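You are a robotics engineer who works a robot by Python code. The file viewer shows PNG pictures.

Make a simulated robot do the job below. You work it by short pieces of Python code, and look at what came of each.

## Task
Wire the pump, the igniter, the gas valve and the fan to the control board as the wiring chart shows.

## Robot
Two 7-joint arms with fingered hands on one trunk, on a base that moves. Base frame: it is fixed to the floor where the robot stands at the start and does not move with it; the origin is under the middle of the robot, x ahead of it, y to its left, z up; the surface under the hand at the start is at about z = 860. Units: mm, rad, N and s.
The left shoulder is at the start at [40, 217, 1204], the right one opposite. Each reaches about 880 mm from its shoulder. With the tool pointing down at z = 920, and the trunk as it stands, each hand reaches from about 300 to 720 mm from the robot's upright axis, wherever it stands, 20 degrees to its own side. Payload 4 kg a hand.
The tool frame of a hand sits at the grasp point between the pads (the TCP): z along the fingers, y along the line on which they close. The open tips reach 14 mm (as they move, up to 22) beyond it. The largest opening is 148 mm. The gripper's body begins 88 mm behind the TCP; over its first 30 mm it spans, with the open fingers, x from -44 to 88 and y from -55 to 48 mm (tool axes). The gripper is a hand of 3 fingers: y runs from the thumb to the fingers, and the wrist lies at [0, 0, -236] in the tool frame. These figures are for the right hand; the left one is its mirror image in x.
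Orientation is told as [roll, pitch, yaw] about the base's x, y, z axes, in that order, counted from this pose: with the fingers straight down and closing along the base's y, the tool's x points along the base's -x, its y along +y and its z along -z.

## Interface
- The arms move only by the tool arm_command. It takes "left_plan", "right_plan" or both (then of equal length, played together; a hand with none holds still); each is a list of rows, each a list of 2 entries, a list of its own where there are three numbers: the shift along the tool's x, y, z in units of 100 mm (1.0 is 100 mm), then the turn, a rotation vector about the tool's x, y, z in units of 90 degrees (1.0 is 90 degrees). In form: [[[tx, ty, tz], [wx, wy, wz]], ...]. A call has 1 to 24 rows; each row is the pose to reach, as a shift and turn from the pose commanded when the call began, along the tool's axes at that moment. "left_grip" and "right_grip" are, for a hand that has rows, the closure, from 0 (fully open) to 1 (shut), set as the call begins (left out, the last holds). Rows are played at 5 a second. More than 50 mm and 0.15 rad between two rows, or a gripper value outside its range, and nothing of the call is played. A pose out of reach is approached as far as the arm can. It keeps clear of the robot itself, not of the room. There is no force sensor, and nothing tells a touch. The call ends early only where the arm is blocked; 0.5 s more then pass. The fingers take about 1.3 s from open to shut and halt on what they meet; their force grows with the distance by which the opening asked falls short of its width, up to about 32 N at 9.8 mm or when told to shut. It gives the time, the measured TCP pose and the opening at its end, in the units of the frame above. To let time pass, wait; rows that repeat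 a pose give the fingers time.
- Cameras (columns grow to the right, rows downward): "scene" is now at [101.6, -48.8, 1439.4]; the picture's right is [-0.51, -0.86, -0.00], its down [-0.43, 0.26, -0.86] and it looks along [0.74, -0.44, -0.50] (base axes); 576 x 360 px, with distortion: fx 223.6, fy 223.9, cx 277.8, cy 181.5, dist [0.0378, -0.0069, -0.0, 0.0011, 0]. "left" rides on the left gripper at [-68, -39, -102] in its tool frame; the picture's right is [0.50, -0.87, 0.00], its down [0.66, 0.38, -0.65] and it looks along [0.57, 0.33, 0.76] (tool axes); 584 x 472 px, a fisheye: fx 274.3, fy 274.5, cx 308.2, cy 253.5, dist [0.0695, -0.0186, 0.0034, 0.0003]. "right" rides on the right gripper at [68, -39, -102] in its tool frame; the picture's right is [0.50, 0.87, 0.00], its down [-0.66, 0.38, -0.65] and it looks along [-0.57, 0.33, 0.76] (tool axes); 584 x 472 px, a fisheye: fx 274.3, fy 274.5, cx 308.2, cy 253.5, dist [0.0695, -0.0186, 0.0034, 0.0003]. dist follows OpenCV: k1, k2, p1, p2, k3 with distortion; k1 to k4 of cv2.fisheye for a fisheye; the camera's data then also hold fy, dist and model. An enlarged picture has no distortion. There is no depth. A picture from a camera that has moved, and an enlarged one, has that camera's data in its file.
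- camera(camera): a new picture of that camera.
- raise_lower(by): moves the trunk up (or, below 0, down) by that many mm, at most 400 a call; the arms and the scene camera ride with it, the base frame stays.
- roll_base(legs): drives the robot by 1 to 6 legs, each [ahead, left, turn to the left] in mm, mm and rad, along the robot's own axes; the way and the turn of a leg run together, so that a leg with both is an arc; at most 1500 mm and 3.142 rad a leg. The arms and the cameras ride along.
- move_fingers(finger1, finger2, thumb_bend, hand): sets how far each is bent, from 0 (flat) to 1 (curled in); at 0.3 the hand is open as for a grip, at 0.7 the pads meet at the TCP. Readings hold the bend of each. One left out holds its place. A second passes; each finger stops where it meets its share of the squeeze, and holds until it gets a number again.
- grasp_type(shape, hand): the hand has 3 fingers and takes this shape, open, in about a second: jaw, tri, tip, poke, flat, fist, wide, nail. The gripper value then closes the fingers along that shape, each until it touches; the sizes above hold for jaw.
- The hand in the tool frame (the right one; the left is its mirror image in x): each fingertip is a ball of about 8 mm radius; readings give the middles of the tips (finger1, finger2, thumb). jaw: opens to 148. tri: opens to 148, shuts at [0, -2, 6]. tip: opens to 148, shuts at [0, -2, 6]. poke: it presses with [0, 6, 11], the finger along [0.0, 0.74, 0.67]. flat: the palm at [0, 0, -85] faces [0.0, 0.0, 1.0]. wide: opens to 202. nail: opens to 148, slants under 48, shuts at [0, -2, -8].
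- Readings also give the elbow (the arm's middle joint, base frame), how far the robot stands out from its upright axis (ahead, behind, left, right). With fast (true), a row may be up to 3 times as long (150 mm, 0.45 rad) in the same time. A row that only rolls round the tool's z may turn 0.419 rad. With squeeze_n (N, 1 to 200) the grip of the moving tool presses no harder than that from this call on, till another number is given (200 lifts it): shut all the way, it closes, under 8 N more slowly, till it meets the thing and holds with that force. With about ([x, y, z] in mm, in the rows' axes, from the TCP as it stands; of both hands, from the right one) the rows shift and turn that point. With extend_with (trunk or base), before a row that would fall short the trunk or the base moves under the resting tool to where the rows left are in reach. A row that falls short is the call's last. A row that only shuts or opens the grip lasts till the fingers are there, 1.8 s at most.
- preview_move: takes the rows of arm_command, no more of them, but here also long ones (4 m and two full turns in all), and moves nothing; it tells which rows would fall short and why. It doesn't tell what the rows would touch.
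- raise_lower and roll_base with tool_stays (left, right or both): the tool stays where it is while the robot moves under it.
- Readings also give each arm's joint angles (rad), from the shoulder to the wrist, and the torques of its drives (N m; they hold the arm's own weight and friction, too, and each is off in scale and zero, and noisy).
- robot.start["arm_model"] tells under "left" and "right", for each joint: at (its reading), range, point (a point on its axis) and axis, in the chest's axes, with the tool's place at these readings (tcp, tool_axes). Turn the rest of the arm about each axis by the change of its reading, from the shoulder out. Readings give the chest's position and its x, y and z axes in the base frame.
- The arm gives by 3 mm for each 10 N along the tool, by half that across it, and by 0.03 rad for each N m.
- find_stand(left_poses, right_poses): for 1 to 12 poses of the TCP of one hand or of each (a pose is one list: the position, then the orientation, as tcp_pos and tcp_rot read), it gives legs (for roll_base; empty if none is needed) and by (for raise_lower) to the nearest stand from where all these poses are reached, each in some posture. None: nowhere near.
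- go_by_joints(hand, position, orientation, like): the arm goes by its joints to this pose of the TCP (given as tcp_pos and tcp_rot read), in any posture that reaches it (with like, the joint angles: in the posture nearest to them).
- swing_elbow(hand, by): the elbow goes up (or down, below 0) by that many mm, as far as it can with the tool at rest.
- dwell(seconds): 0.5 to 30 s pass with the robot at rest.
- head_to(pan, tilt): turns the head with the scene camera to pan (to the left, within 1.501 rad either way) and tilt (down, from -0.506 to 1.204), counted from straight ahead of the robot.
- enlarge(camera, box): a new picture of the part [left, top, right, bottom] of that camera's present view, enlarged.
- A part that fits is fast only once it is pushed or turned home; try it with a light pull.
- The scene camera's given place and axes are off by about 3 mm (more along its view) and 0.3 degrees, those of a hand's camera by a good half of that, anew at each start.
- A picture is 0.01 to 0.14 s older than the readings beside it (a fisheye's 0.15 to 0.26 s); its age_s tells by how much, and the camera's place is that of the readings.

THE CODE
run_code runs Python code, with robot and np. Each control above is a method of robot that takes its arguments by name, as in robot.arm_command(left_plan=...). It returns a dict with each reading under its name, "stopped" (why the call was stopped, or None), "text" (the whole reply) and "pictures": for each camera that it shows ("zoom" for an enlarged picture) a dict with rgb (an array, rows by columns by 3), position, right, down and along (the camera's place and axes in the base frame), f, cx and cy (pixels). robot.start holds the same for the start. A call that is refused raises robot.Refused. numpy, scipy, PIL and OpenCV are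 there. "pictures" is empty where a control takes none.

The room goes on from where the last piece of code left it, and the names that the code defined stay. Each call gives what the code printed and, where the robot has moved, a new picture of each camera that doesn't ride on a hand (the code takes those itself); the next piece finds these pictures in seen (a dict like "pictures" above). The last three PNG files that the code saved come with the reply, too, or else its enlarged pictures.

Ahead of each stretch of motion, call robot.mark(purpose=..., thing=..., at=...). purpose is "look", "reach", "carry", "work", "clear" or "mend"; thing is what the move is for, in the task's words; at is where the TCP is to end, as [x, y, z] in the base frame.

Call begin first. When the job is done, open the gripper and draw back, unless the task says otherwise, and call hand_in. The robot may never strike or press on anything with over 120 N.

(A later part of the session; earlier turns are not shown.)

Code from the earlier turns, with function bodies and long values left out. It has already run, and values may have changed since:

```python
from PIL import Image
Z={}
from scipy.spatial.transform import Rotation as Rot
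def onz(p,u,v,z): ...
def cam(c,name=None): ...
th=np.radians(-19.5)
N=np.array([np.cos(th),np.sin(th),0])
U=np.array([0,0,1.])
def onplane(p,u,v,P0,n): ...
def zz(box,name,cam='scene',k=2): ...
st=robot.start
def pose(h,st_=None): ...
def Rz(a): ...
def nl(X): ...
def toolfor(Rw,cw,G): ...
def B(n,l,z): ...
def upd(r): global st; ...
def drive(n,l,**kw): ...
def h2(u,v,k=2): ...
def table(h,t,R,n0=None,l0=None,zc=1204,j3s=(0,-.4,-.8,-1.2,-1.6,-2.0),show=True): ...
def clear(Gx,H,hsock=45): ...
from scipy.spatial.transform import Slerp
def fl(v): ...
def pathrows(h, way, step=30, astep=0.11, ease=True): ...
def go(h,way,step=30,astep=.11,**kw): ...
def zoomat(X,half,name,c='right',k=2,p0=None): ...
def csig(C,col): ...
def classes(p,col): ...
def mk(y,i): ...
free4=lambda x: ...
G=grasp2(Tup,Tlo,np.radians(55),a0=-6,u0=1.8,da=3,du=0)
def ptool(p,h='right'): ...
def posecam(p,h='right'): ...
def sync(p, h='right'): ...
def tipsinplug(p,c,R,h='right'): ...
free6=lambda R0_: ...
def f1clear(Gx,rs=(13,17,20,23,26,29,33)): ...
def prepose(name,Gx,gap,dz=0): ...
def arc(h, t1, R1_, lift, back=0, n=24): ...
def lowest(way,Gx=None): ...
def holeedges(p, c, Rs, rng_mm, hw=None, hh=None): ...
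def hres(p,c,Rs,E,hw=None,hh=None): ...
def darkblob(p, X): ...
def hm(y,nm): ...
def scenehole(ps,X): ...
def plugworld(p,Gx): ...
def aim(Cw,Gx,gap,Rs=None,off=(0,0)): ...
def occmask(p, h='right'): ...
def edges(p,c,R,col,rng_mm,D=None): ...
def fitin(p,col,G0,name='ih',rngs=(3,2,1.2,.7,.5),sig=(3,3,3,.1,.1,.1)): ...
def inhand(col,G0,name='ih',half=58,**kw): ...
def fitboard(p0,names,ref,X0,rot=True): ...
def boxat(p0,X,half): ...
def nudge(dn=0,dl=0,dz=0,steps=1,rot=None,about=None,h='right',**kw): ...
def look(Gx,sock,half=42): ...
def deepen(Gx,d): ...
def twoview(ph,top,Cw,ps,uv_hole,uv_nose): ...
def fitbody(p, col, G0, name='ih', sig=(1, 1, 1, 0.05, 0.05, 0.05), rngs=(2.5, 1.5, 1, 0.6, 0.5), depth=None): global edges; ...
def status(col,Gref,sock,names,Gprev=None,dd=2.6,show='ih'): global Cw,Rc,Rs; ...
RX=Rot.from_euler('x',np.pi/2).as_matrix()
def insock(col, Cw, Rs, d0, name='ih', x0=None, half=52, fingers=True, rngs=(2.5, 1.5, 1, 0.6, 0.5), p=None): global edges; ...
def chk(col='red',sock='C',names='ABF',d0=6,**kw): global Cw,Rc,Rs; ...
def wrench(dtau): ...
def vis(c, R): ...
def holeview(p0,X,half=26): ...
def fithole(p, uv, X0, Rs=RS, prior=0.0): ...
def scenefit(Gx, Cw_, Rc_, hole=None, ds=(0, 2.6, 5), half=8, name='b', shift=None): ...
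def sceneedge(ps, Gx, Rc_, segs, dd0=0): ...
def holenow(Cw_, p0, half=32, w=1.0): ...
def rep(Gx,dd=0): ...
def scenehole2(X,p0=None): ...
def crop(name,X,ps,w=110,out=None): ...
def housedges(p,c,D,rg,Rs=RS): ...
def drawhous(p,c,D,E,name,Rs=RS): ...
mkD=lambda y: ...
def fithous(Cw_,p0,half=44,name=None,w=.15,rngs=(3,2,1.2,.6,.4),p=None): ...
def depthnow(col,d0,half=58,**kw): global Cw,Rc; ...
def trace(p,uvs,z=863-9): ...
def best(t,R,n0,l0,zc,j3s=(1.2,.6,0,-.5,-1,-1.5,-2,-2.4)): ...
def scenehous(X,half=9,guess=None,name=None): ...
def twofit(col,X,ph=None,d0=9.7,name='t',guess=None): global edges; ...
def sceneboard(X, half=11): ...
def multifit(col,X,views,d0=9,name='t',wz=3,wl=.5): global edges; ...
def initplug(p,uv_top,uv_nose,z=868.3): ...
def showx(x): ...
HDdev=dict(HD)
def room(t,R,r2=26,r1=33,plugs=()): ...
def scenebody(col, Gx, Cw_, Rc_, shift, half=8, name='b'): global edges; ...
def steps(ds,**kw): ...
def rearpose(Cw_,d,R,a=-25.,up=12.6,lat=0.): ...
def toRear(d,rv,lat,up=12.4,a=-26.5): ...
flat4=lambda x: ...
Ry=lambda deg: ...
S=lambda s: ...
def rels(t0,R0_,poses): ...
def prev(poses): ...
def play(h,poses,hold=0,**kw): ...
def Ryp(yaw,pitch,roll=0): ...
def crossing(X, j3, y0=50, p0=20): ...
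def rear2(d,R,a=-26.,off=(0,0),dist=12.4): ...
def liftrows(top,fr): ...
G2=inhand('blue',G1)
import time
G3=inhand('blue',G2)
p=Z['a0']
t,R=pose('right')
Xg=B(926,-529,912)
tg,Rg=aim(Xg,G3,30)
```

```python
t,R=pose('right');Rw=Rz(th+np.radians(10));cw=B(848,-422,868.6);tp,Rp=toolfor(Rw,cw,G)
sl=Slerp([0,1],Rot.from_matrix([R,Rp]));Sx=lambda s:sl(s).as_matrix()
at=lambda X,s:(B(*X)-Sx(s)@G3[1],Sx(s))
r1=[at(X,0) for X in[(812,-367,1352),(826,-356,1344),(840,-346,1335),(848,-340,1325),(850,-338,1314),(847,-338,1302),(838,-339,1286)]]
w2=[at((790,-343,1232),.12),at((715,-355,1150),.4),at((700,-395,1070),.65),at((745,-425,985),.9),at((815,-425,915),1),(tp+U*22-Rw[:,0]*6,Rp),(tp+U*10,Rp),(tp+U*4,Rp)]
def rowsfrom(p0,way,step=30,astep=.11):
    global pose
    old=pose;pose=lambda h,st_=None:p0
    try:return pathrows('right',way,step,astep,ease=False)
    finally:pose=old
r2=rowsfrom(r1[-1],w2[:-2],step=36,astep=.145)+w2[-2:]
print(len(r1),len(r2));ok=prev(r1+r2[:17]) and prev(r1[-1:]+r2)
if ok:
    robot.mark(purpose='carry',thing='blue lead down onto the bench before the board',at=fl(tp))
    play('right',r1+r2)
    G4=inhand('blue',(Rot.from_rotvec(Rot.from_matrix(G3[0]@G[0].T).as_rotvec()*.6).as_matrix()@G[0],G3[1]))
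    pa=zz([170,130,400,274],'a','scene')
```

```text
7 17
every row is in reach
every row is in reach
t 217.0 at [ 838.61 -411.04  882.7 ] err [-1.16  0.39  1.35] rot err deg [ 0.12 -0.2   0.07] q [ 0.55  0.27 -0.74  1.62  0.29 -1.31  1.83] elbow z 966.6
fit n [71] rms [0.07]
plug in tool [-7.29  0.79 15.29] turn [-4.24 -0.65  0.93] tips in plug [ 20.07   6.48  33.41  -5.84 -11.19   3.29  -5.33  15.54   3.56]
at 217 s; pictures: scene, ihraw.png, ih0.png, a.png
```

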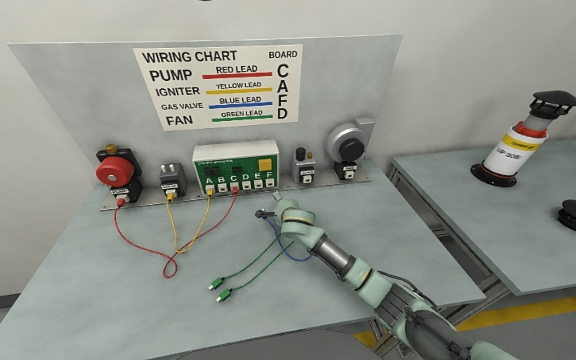

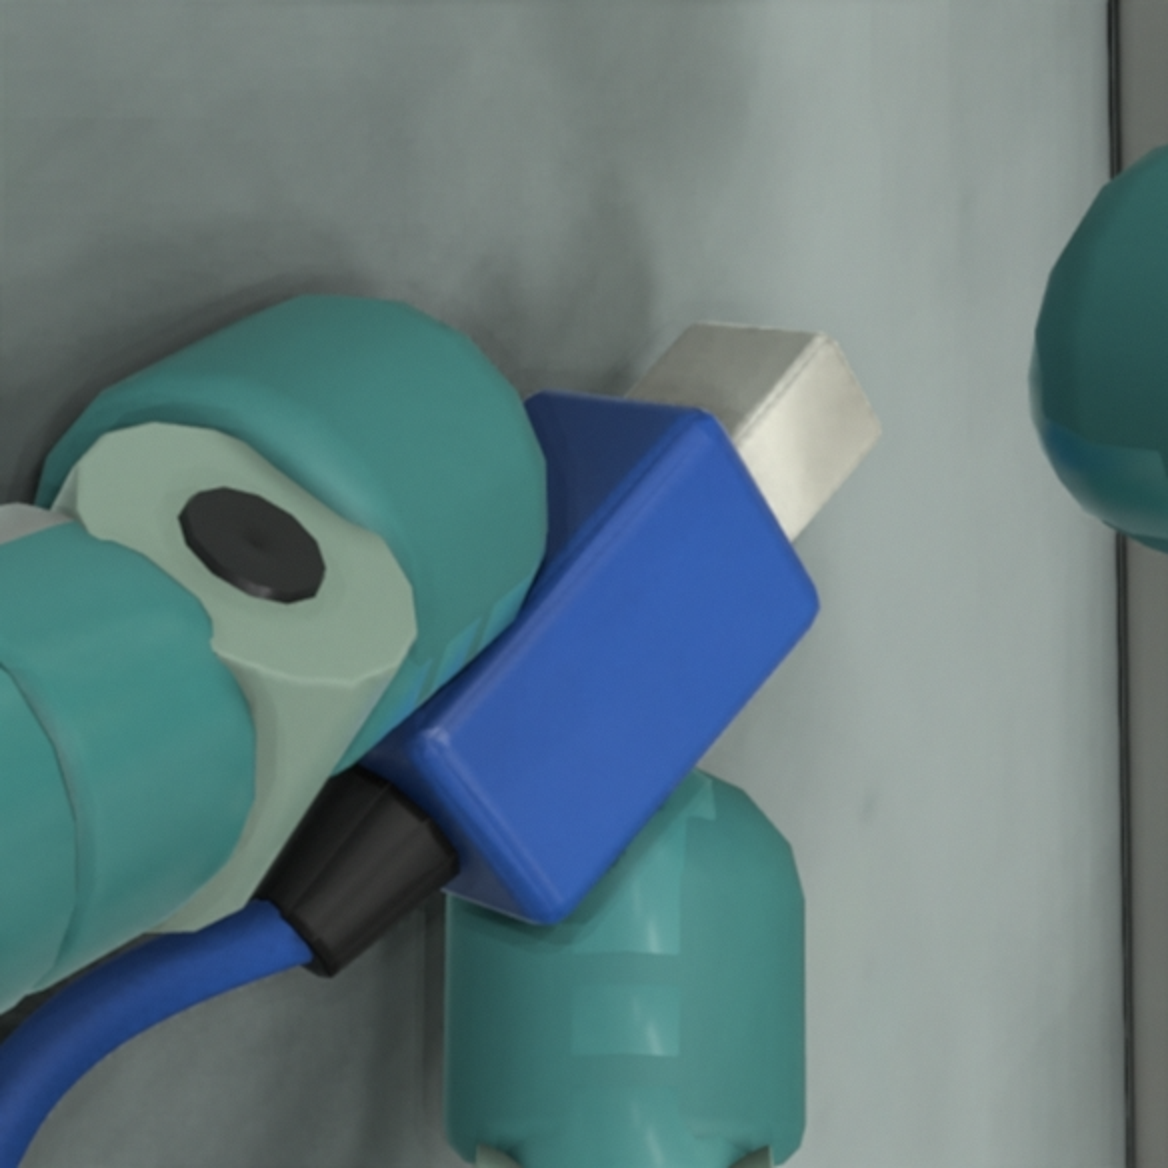

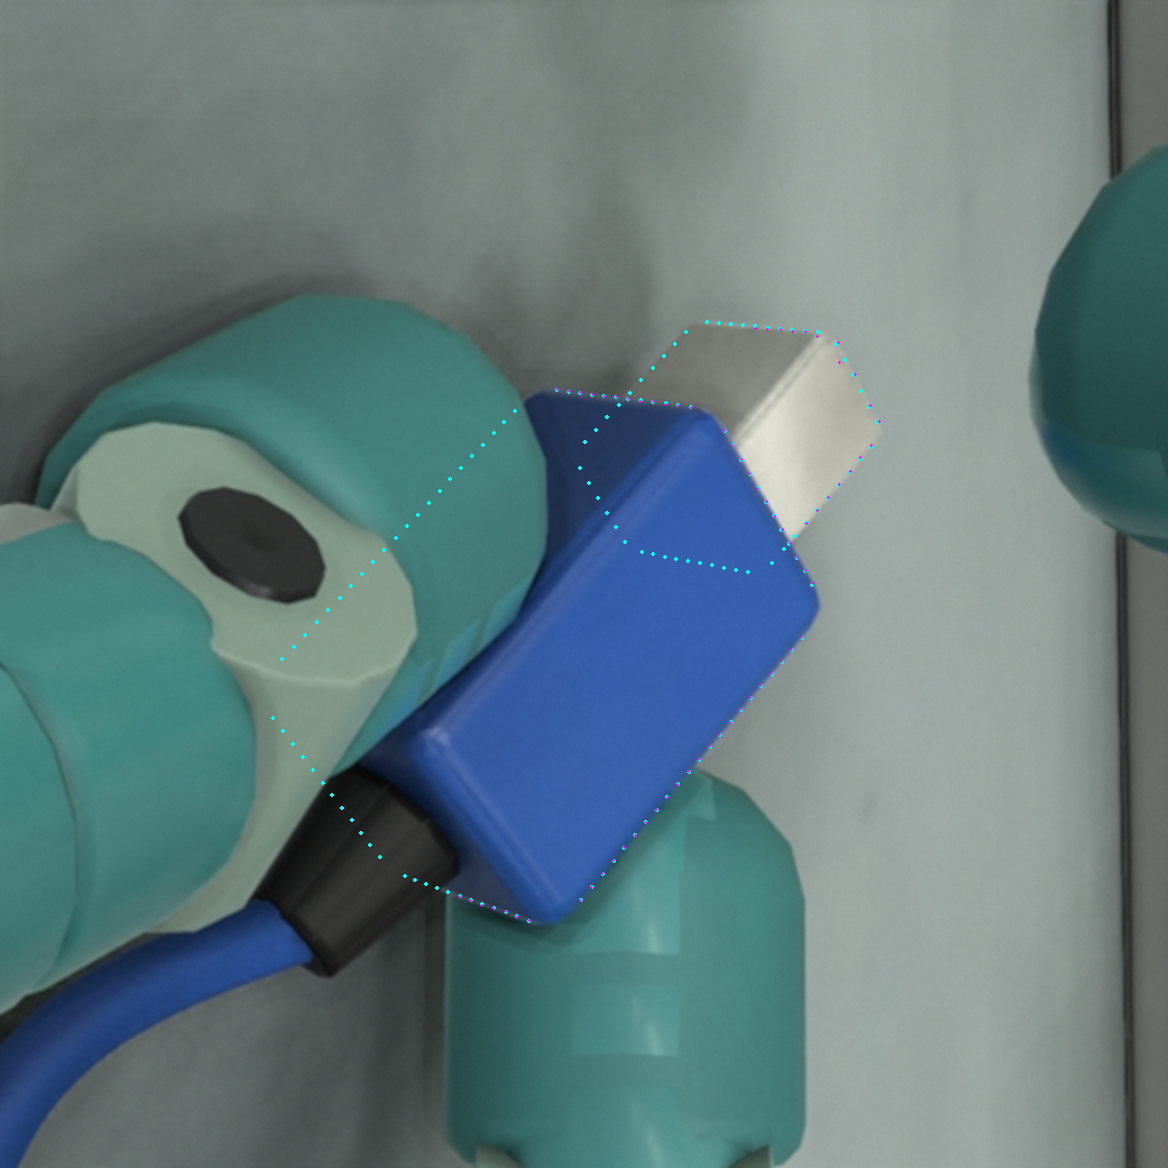

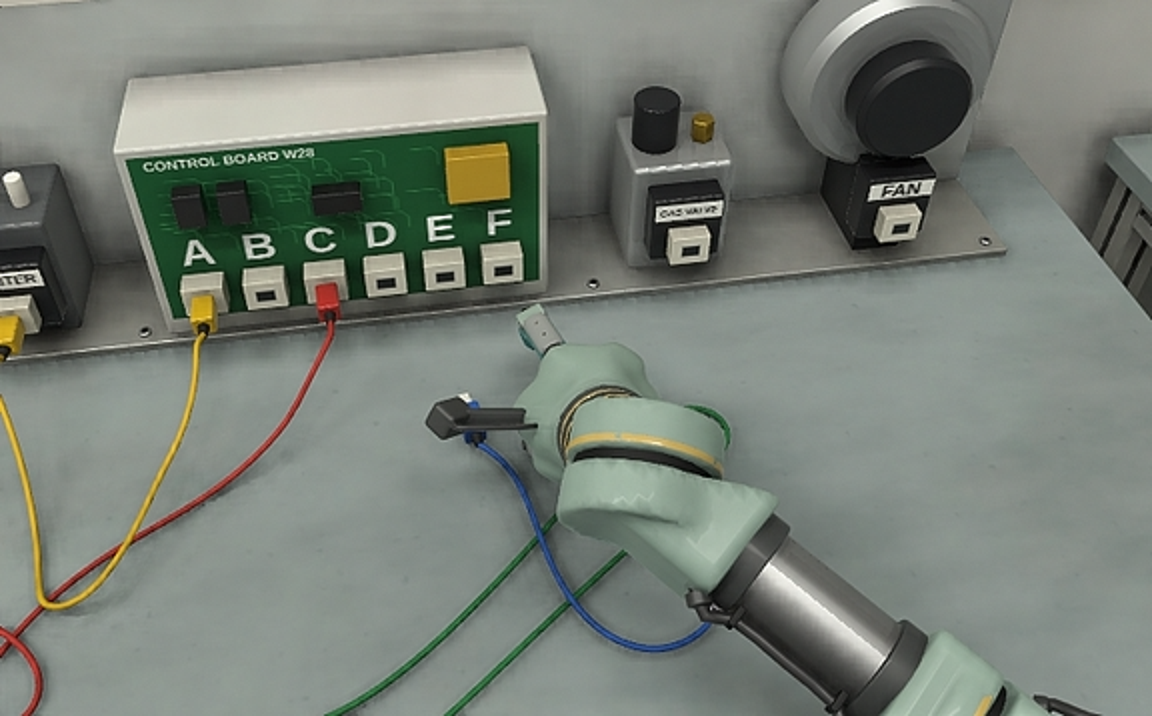

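```python
t,R=pose('right');print(nl(t+R@G4[1]),np.degrees(Rot.from_matrix(G[0].T@G4[0]).as_rotvec()))
robot.mark(purpose='mend',thing='grip on the blue plug (it crept round in the pinch)',at=fl(t))
upd(robot.move_fingers(finger2=0.56,hand='right'));print(st['right_bend'],st['right_fingertips'])
t,R=pose('right')
Gq=inhand('blue',(R.T@Rz(th+np.radians(14)),G4[1]+G[0]@np.array([0,-3,-2.5])),rngs=(4,3,2,1.2,.7,.5))
Gq=fitin(Z['ihraw'],'blue',Gq);print(nl(t+R@Gq[1]),np.degrees(Rot.from_matrix(G[0].T@Gq[0]).as_rotvec()))
```

```text
[ 849.15 -416.75  870.7 ] [-14.12  -7.69   4.84]
[0.57, 0.56, 0.7] [[28.1, 16.0, 6.5], [-27.0, 16.7, 10.5], [0.0, -11.1, 9.1]]
fit n [60] rms [0.17]
plug in tool [-12.53   4.35  13.62] turn [ 0.59  5.83 20.97] tips in plug [ 21.55  13.77  34.4  -12.33 -14.77   1.37   5.42  19.65  -0.77]
fit n [60] rms [0.17]
plug in tool [-12.52   4.35  13.61] turn [ 0.01 -0.02  0.05] tips in plug [ 21.57  13.75  34.38 -12.33 -14.76   1.37   5.44  19.64  -0.77]
[ 848.9  -424.38  868.87] [ 0.16  5.91 24.92]
at 218 s; pictures: scene, ihraw.png, ih0.png
```

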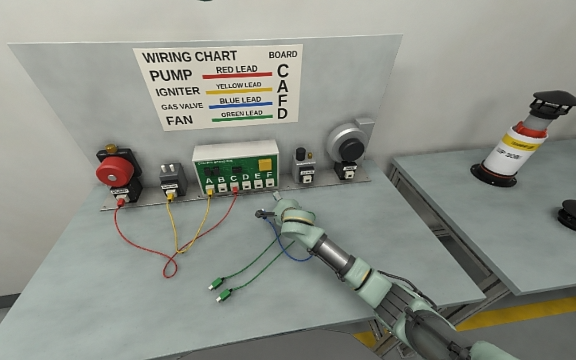

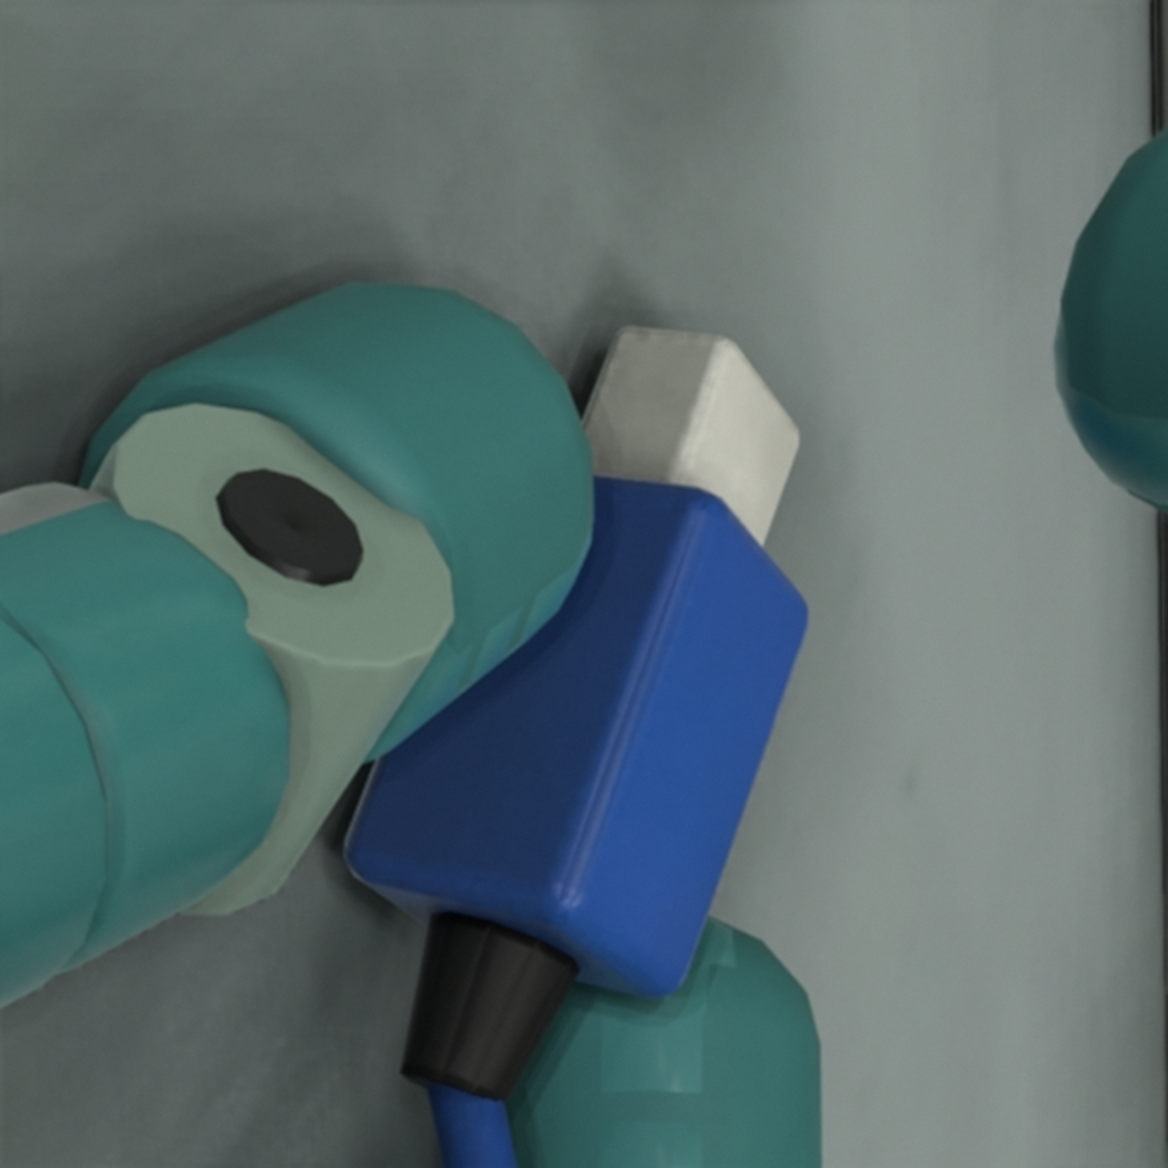

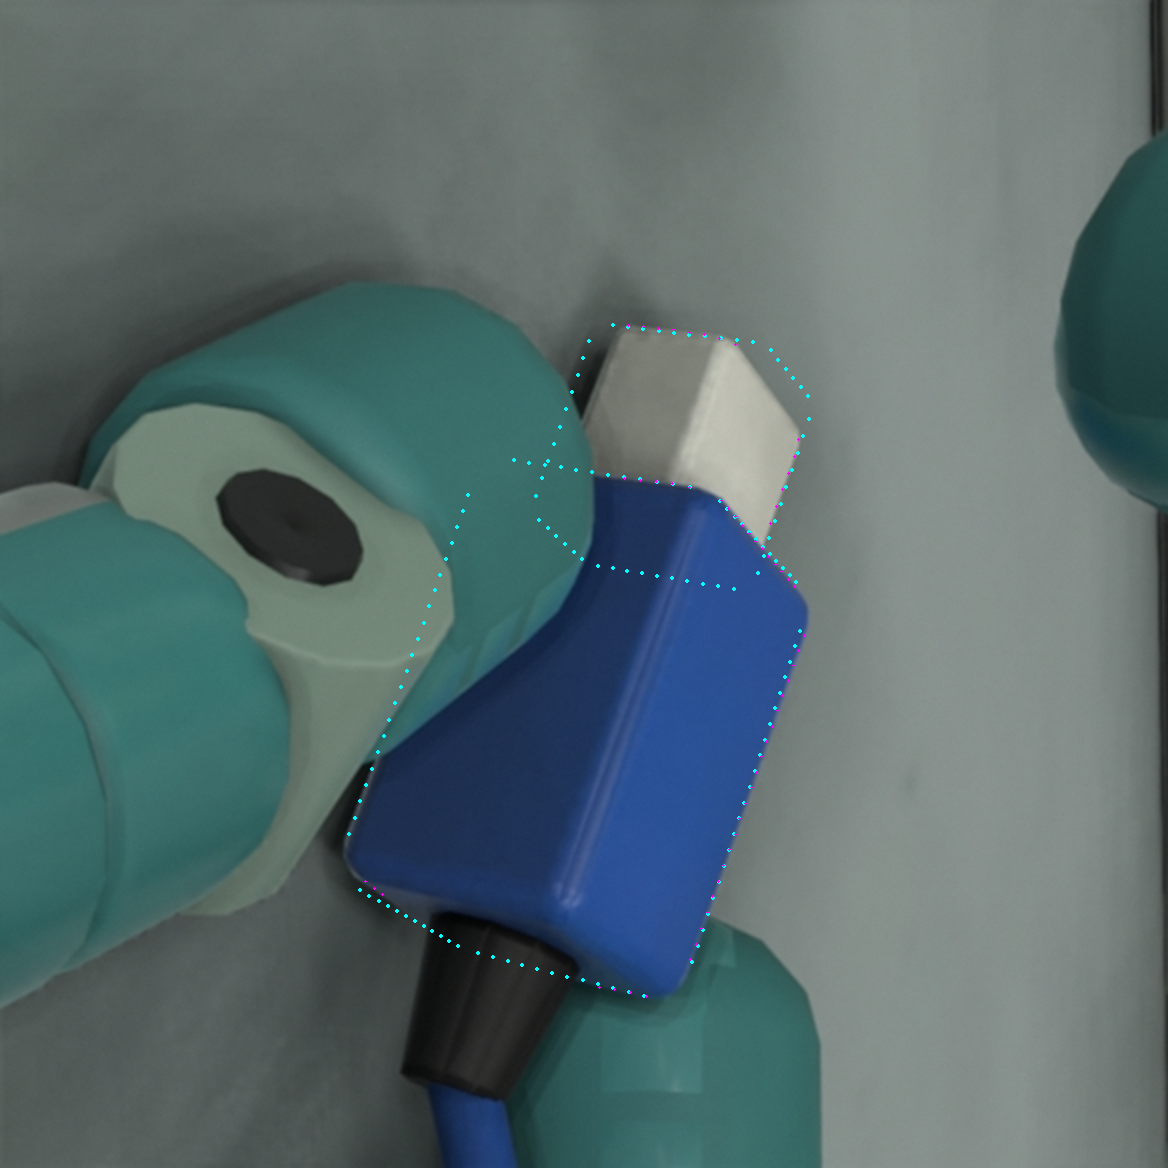

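```python
Gq=fitin(Z['ihraw'],'blue',(Gq[0]@RX,Gq[1]));Gq=fitin(Z['ihraw'],'blue',Gq)
print(nl(t+R@Gq[1]),'turn in bench frame',np.degrees(Rot.from_matrix(Rz(-th)@R@Gq[0]@RX.T).as_euler('xyz')))
Rc=cam('right')
```

```text
fit n [73] rms [0.08]
plug in tool [-13.57   5.06  15.21] turn [-1.88 -3.83 -0.67] tips in plug [ 19.65  36.05 -15.7  -11.92   1.69  13.9    3.53   0.9  -21.66]
fit n [73] rms [0.08]
plug in tool [-13.57   5.06  15.21] turn [-0.02 -0.01 -0.  ] tips in plug [ 19.64  36.06 -15.7  -11.92   1.69  13.89   3.53   0.91 -21.67]
[ 850.2  -425.59  867.86] turn in bench frame [-0.65  6.28 31.26]
at 218 s; pictures: ih0.png, right.png
```

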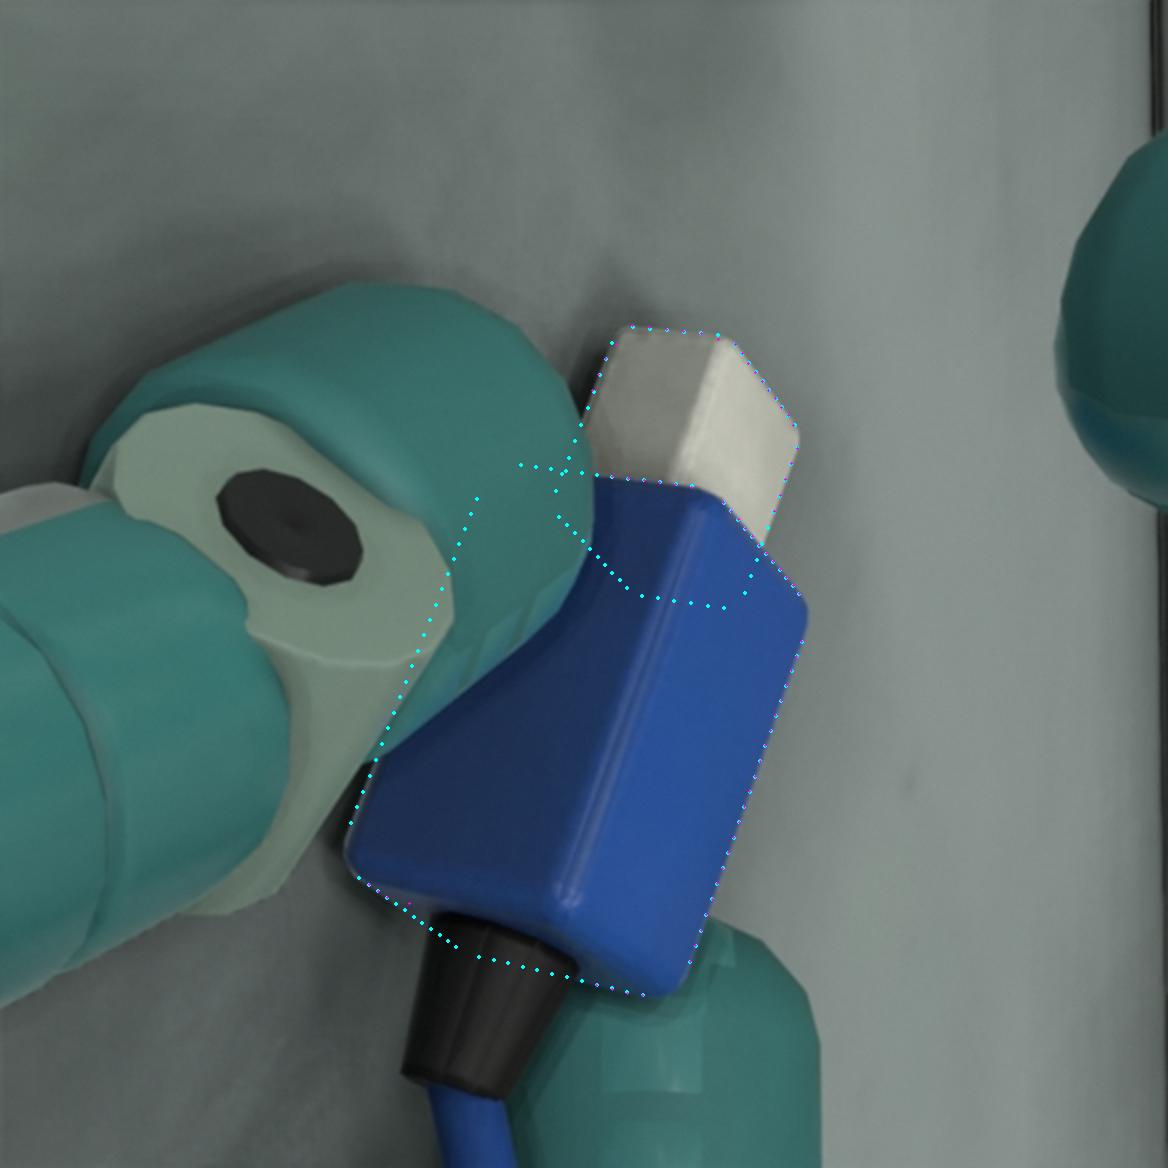

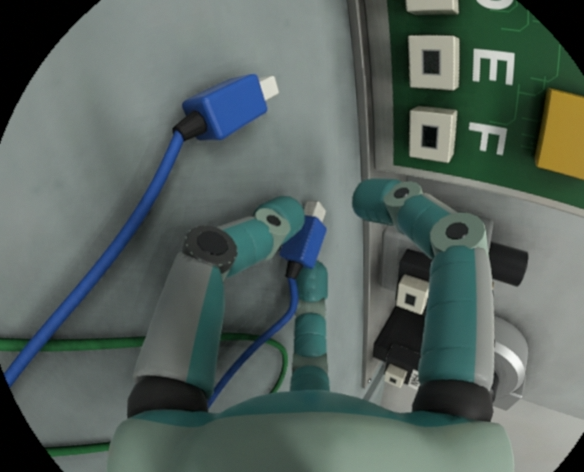

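```python
sync(Rc)
upd(robot.move_fingers(thumb_bend=0.712,hand='right'));print(st['right_bend'],st['right_fingertips'])
Gq=inhand('blue',Gq)
t,R=pose('right');Gd=deepen(Gq,-1.2);cw=t+R@Gd[1];print(nl(cw));cw[2]=868.8
yaw=Rot.from_matrix(R@Gq[0]@RX.T).as_euler('xyz')[2];print(np.degrees(yaw-th))
Rw=Rz(yaw-np.radians(5));tp,Rp=toolfor(Rw,cw+Rw[:,1]*1.0,G);print(nl(tp-t))
go('right',[(tp,Rp)],step=5,astep=.09)
t,R=pose('right')
Gq=inhand('blue',(R.T@Rz(yaw)@RX,R.T@(cw-t)),rngs=(4,3,2,1.2,.7,.5));Gq=fitin(Z['ihraw'],'blue',Gq)
print(nl(t+R@Gq[1]),'turn from Gw',np.degrees(Rot.from_matrix(G[0].T@Gq[0]@RX.T).as_rotvec()))
```

```text
[0.57, 0.56, 0.71] [[28.1, 16.0, 6.5], [-29.2, 17.5, 6.0], [0.5, -6.2, 6.0]]
fit n [63] rms [0.09]
plug in tool [-13.63   4.45  13.8 ] turn [-0.65  0.08  1.21] tips in plug [ 21.55  35.5  -14.27 -15.6    3.01  14.87   2.8    5.71 -18.26]
[ 847.35 -423.12  869.09]
31.41524717315942
[-3.22 -3.69 -3.05]
t 221.2 at [ 838.67 -416.01  876.3 ] err [ 2.65 -1.6  -1.25] rot err deg [-0.25  0.04 -0.07] q [ 0.61  0.45 -0.85  1.61  0.52 -1.01  1.54] elbow z 994.5
fit n [65] rms [0.07]
plug in tool [-11.59   6.17  11.3 ] turn [ 1.74  5.36 -2.25] tips in plug [ 20.65  29.49 -19.97 -11.88   1.43  17.99   0.07   0.72 -18.07]
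fit n [65] rms [0.07]
plug in tool [-11.6    6.18  11.33] turn [0.01 0.03 0.01] tips in plug [ 20.64  29.5  -20.   -11.9    1.45  17.96   0.06   0.73 -18.1 ]
[ 850.26 -425.77  867.83] turn from Gw [ 1.89  2.22 10.46]
at 221 s; pictures: scene, ihraw.png, ih0.png
```

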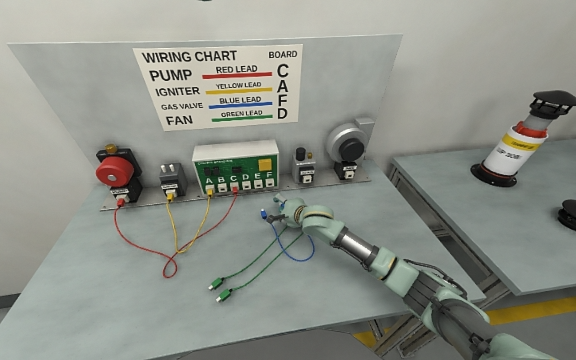

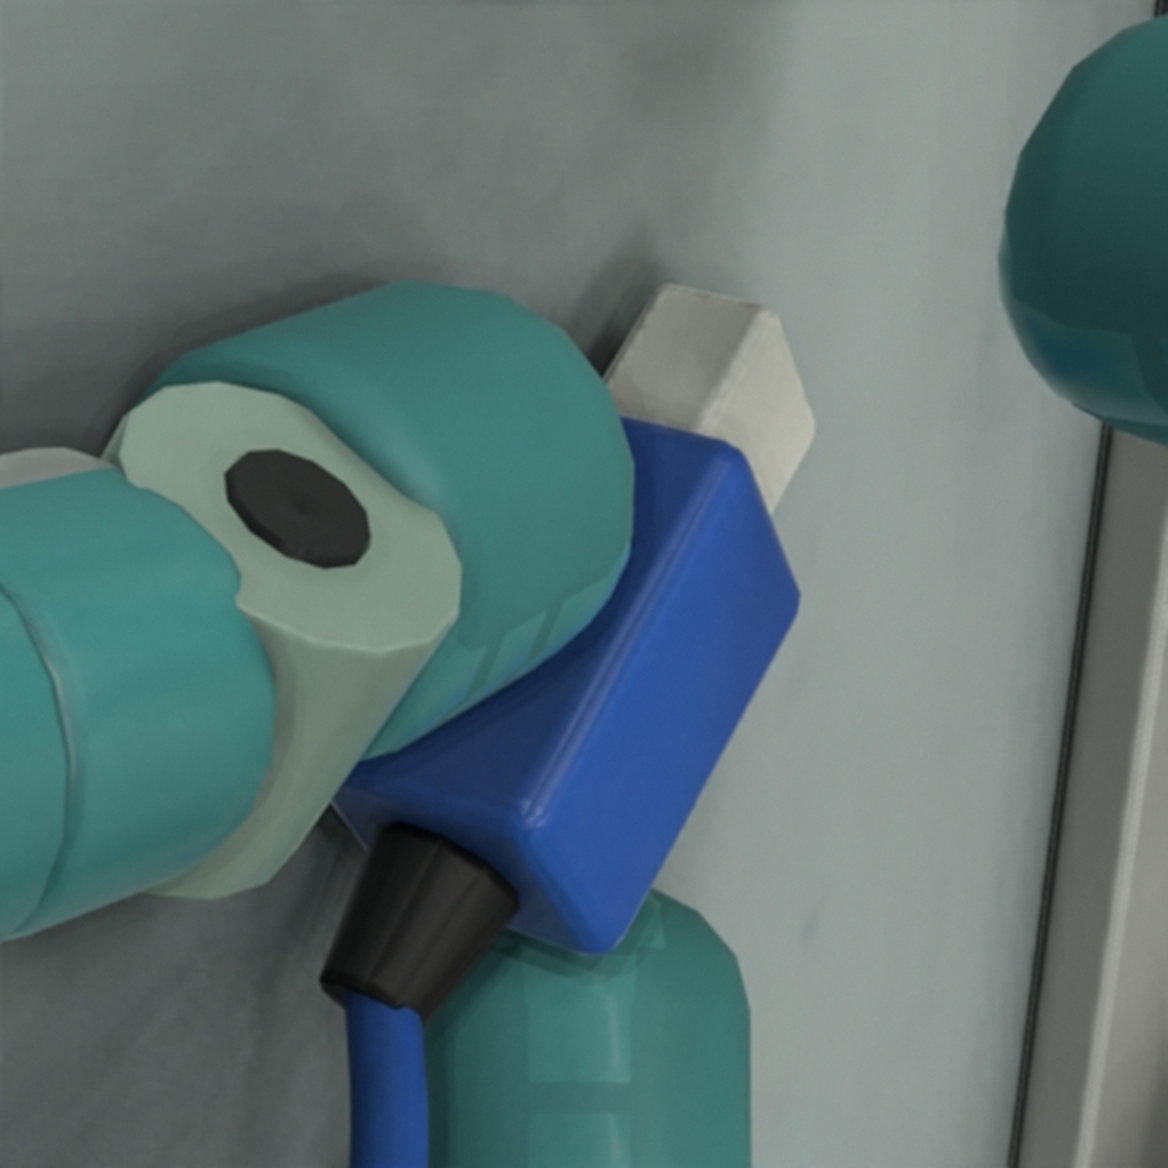

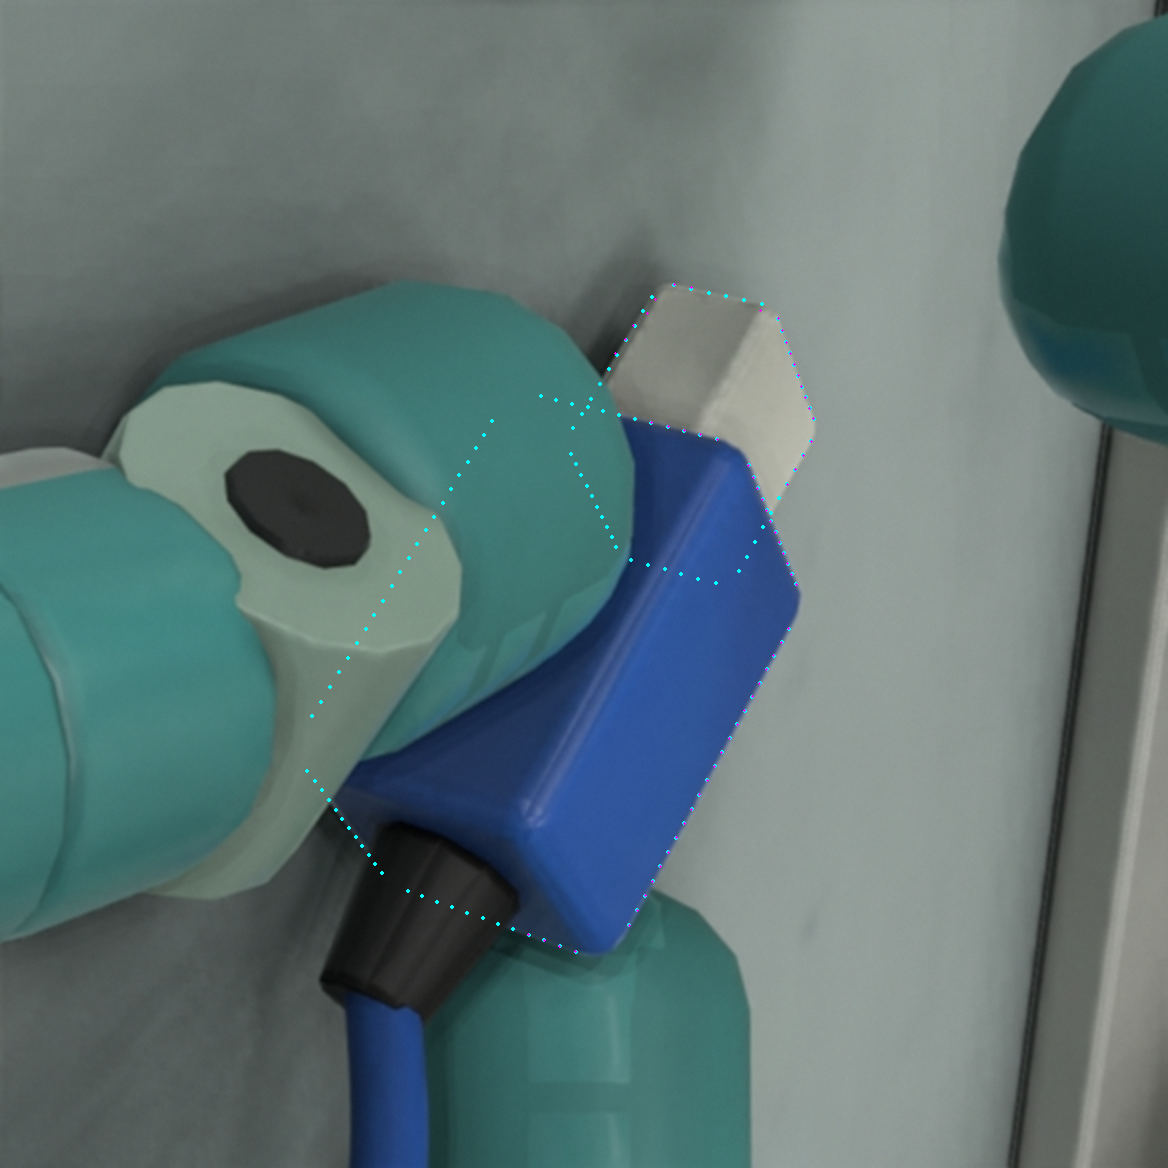

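```python
upd(robot.move_fingers(thumb_bend=0.725,finger2=0.74,hand='right'));print(st['right_bend'],st['right_fingertips'])
G1=inhand('blue',Gq);G1=fitin(Z['ihraw'],'blue',G1)
print('turn from Gw',np.degrees(Rot.from_matrix(G[0].T@G1[0]@RX.T).as_rotvec()),'wrist',(np.array([0,0,-236])-G1[1])@G1[0])
ps=cam('scene'); Xg=B(926,-529,912)
```

```text
[0.57, 0.61, 0.7] [[28.1, 16.0, 6.5], [-20.4, 13.0, 8.7], [0.7, -6.1, 3.5]]
fit n [74] rms [0.07]
plug in tool [-8.67  3.76 12.41] turn [-2.11  2.83  0.85] tips in plug [ 19.84  30.49 -14.61  -8.32   1.83  12.81  -3.01   3.56 -15.58]
fit n [74] rms [0.07]
plug in tool [-8.67  3.76 12.4 ] turn [-0.01  0.    0.  ] tips in plug [ 19.84  30.5  -14.6   -8.31   1.83  12.81  -3.     3.57 -15.57]
turn from Gw [-0.1   1.14 13.32] wrist [-188.22  140.7   -81.07]
at 222 s; pictures: scene, ihraw.png, ih0.png, scene.png
```

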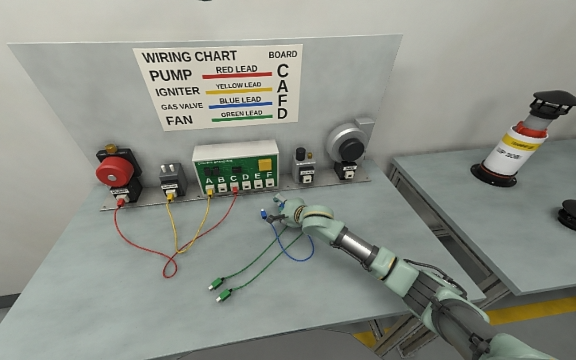

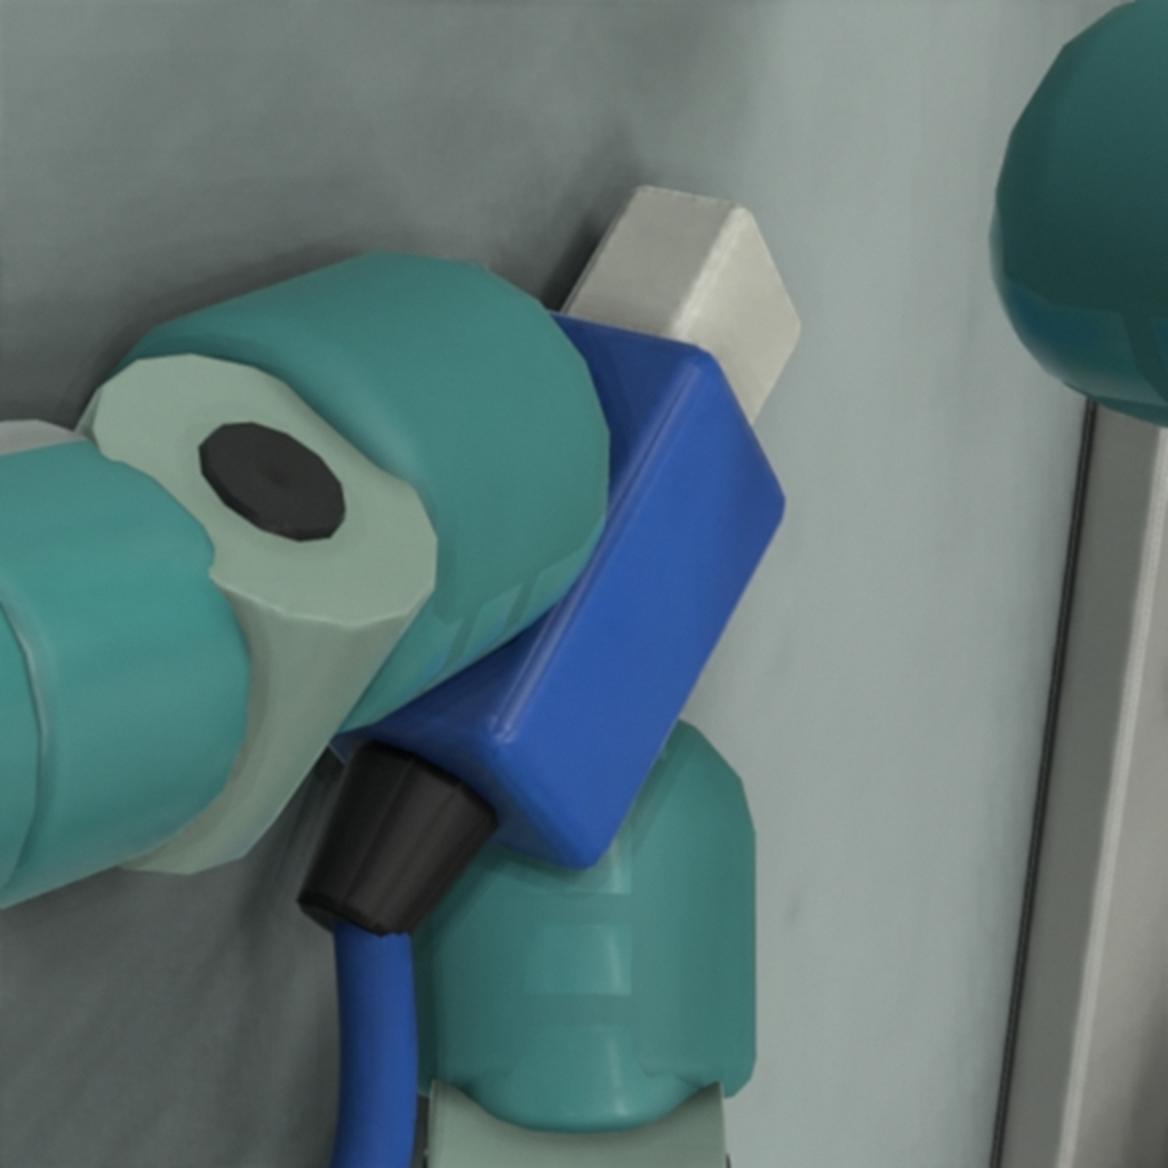

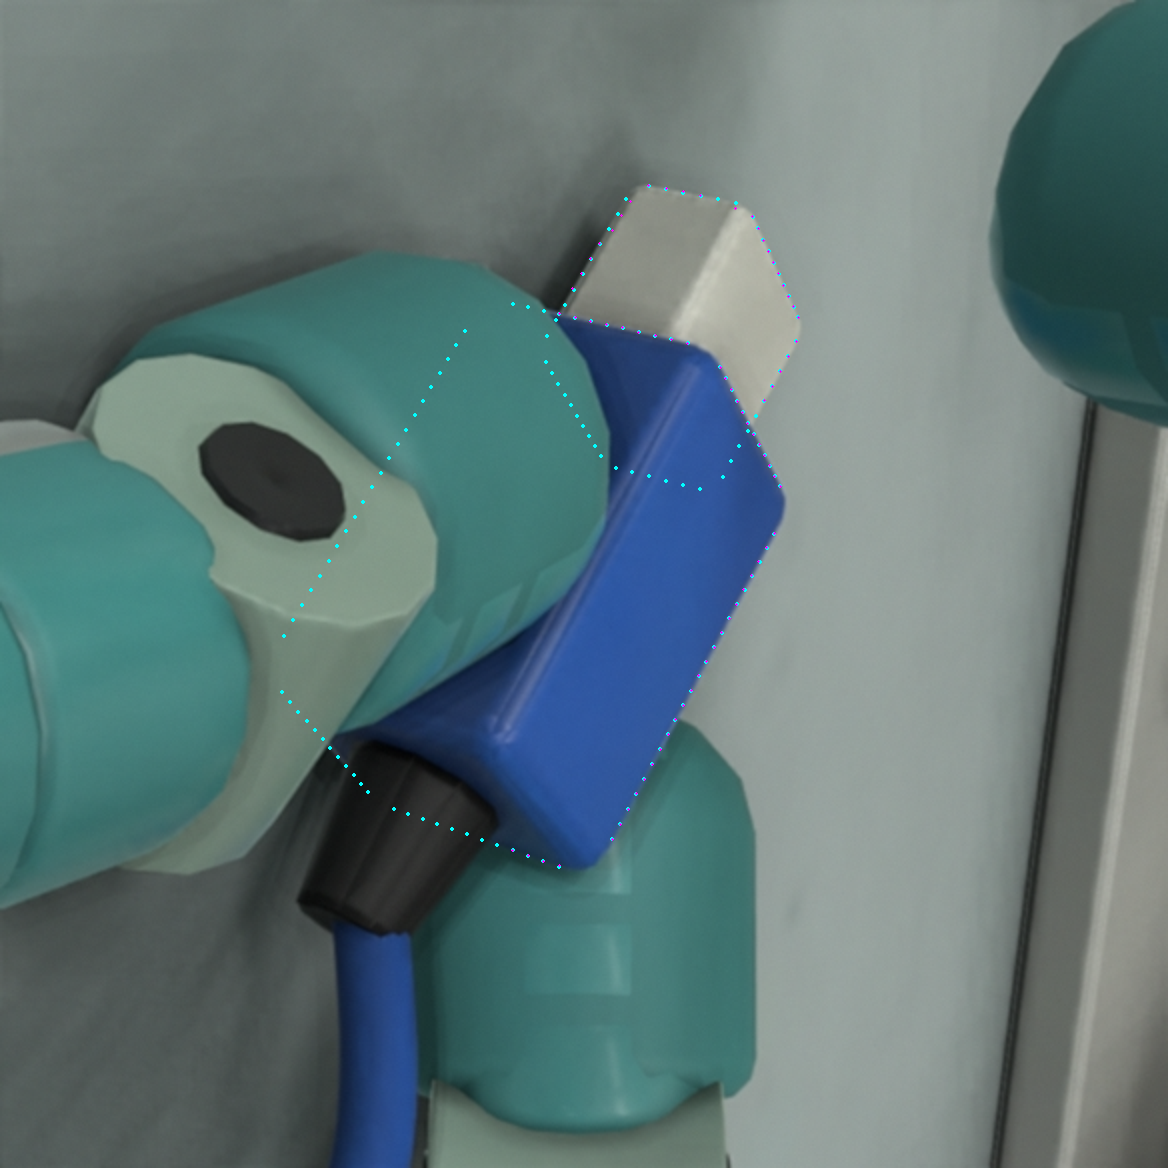

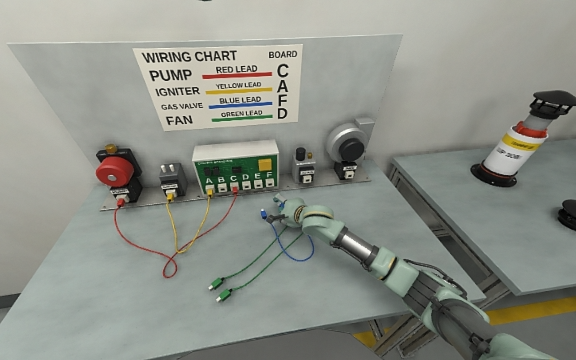

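```python
HD=HDdev
X0=onplane(Z['a'],*h2(691,250),B(926,0,0),N);print('scene guess',nl(X0))
Xs=scenehole2(X0);print(nl(Xs))
Rc=robot.camera(camera='right')['pictures']['right']
Cw=fithous(Xs,Rc,half=30,name='h',w=.1,rngs=(5,3,2,1.2,.6,.4))
sync(Rc)
tg,Rg=aim(Cw,G1,25);t,R=pose('right');print(nl(tg));table('right',tg,Rg)
sl=Slerp([0,1],Rot.from_matrix([R,Rg]));Sx=lambda s:sl(s).as_matrix();d=nl(tg-t)
way=[(t+U*18,R),(t+B(3,d[1]*.3,d[2]*.85),Sx(.3)),(t+B(d[0]*.4,d[1]*.85,d[2]+2),Sx(.9)),(tg,Rg)]
rows=pathrows('right',way,step=26,astep=.12);print(len(rows));prev(rows)
```

```text
scene guess [ 926.   -530.16  906.01]
scene hole {'l': 11, 'r': 11, 't': 11, 'b': 11}
[ 926.   -530.19  904.13]
housing n 27 rms 0.024 [ 929.91 -530.32  924.71] moved [ 3.91 -0.13 20.58]
[ 877.18 -518.68  933.77]
    [ 0.52 -0.17  0.    1.53 -0.13 -1.33  1.42] margin 0.23 elbow [ 434. -455.  963.]
    [ 0.52 -0.17  0.    1.53  2.27  1.33 -2.47] margin 0.23 elbow [ 434. -455.  963.]
    [ 0.58  0.12 -0.4   1.53  0.13 -1.52  1.87] margin 0.52 elbow [ 451. -550.  971.]
    [ 0.58  0.12 -0.4   1.53  2.38  1.52 -2.16] margin 0.49 elbow [ 451. -550.  971.]
    [ 0.74  0.34 -0.8   1.53  0.37 -1.62  2.26] margin 0.74 elbow [ 480. -621. 1015.]
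    [ 0.74  0.34 -0.8   1.53  2.54  1.62 -1.85] margin 0.32 elbow [ 480. -621. 1015.]
    [ 0.95  0.47 -1.2   1.53  0.56 -1.63  2.57] margin 0.43 elbow [ 510. -659. 1073.]
    [ 0.95  0.47 -1.2   1.53  2.72  1.63 -1.55] margin 0.14 elbow [ 510. -659. 1073.]
    [ 1.19  0.51 -1.6   1.53  0.7  -1.58  2.83] margin 0.17 elbow [ 538. -670. 1136.]
    [ 1.19  0.51 -1.6   1.53  2.91  1.58 -1.24] margin -0.04 elbow [ 538. -670. 1136.]
    [ 1.43  0.46 -2.    1.53  0.81 -1.47  3.07] margin -0.06 elbow [ 563. -656. 1200.]
    [ 1.43  0.46 -2.    1.53  3.1   1.47 -0.93] margin -0.24 elbow [ 563. -656. 1200.]
8
every row is in reach
at 222 s; pictures: scene, h.png
```

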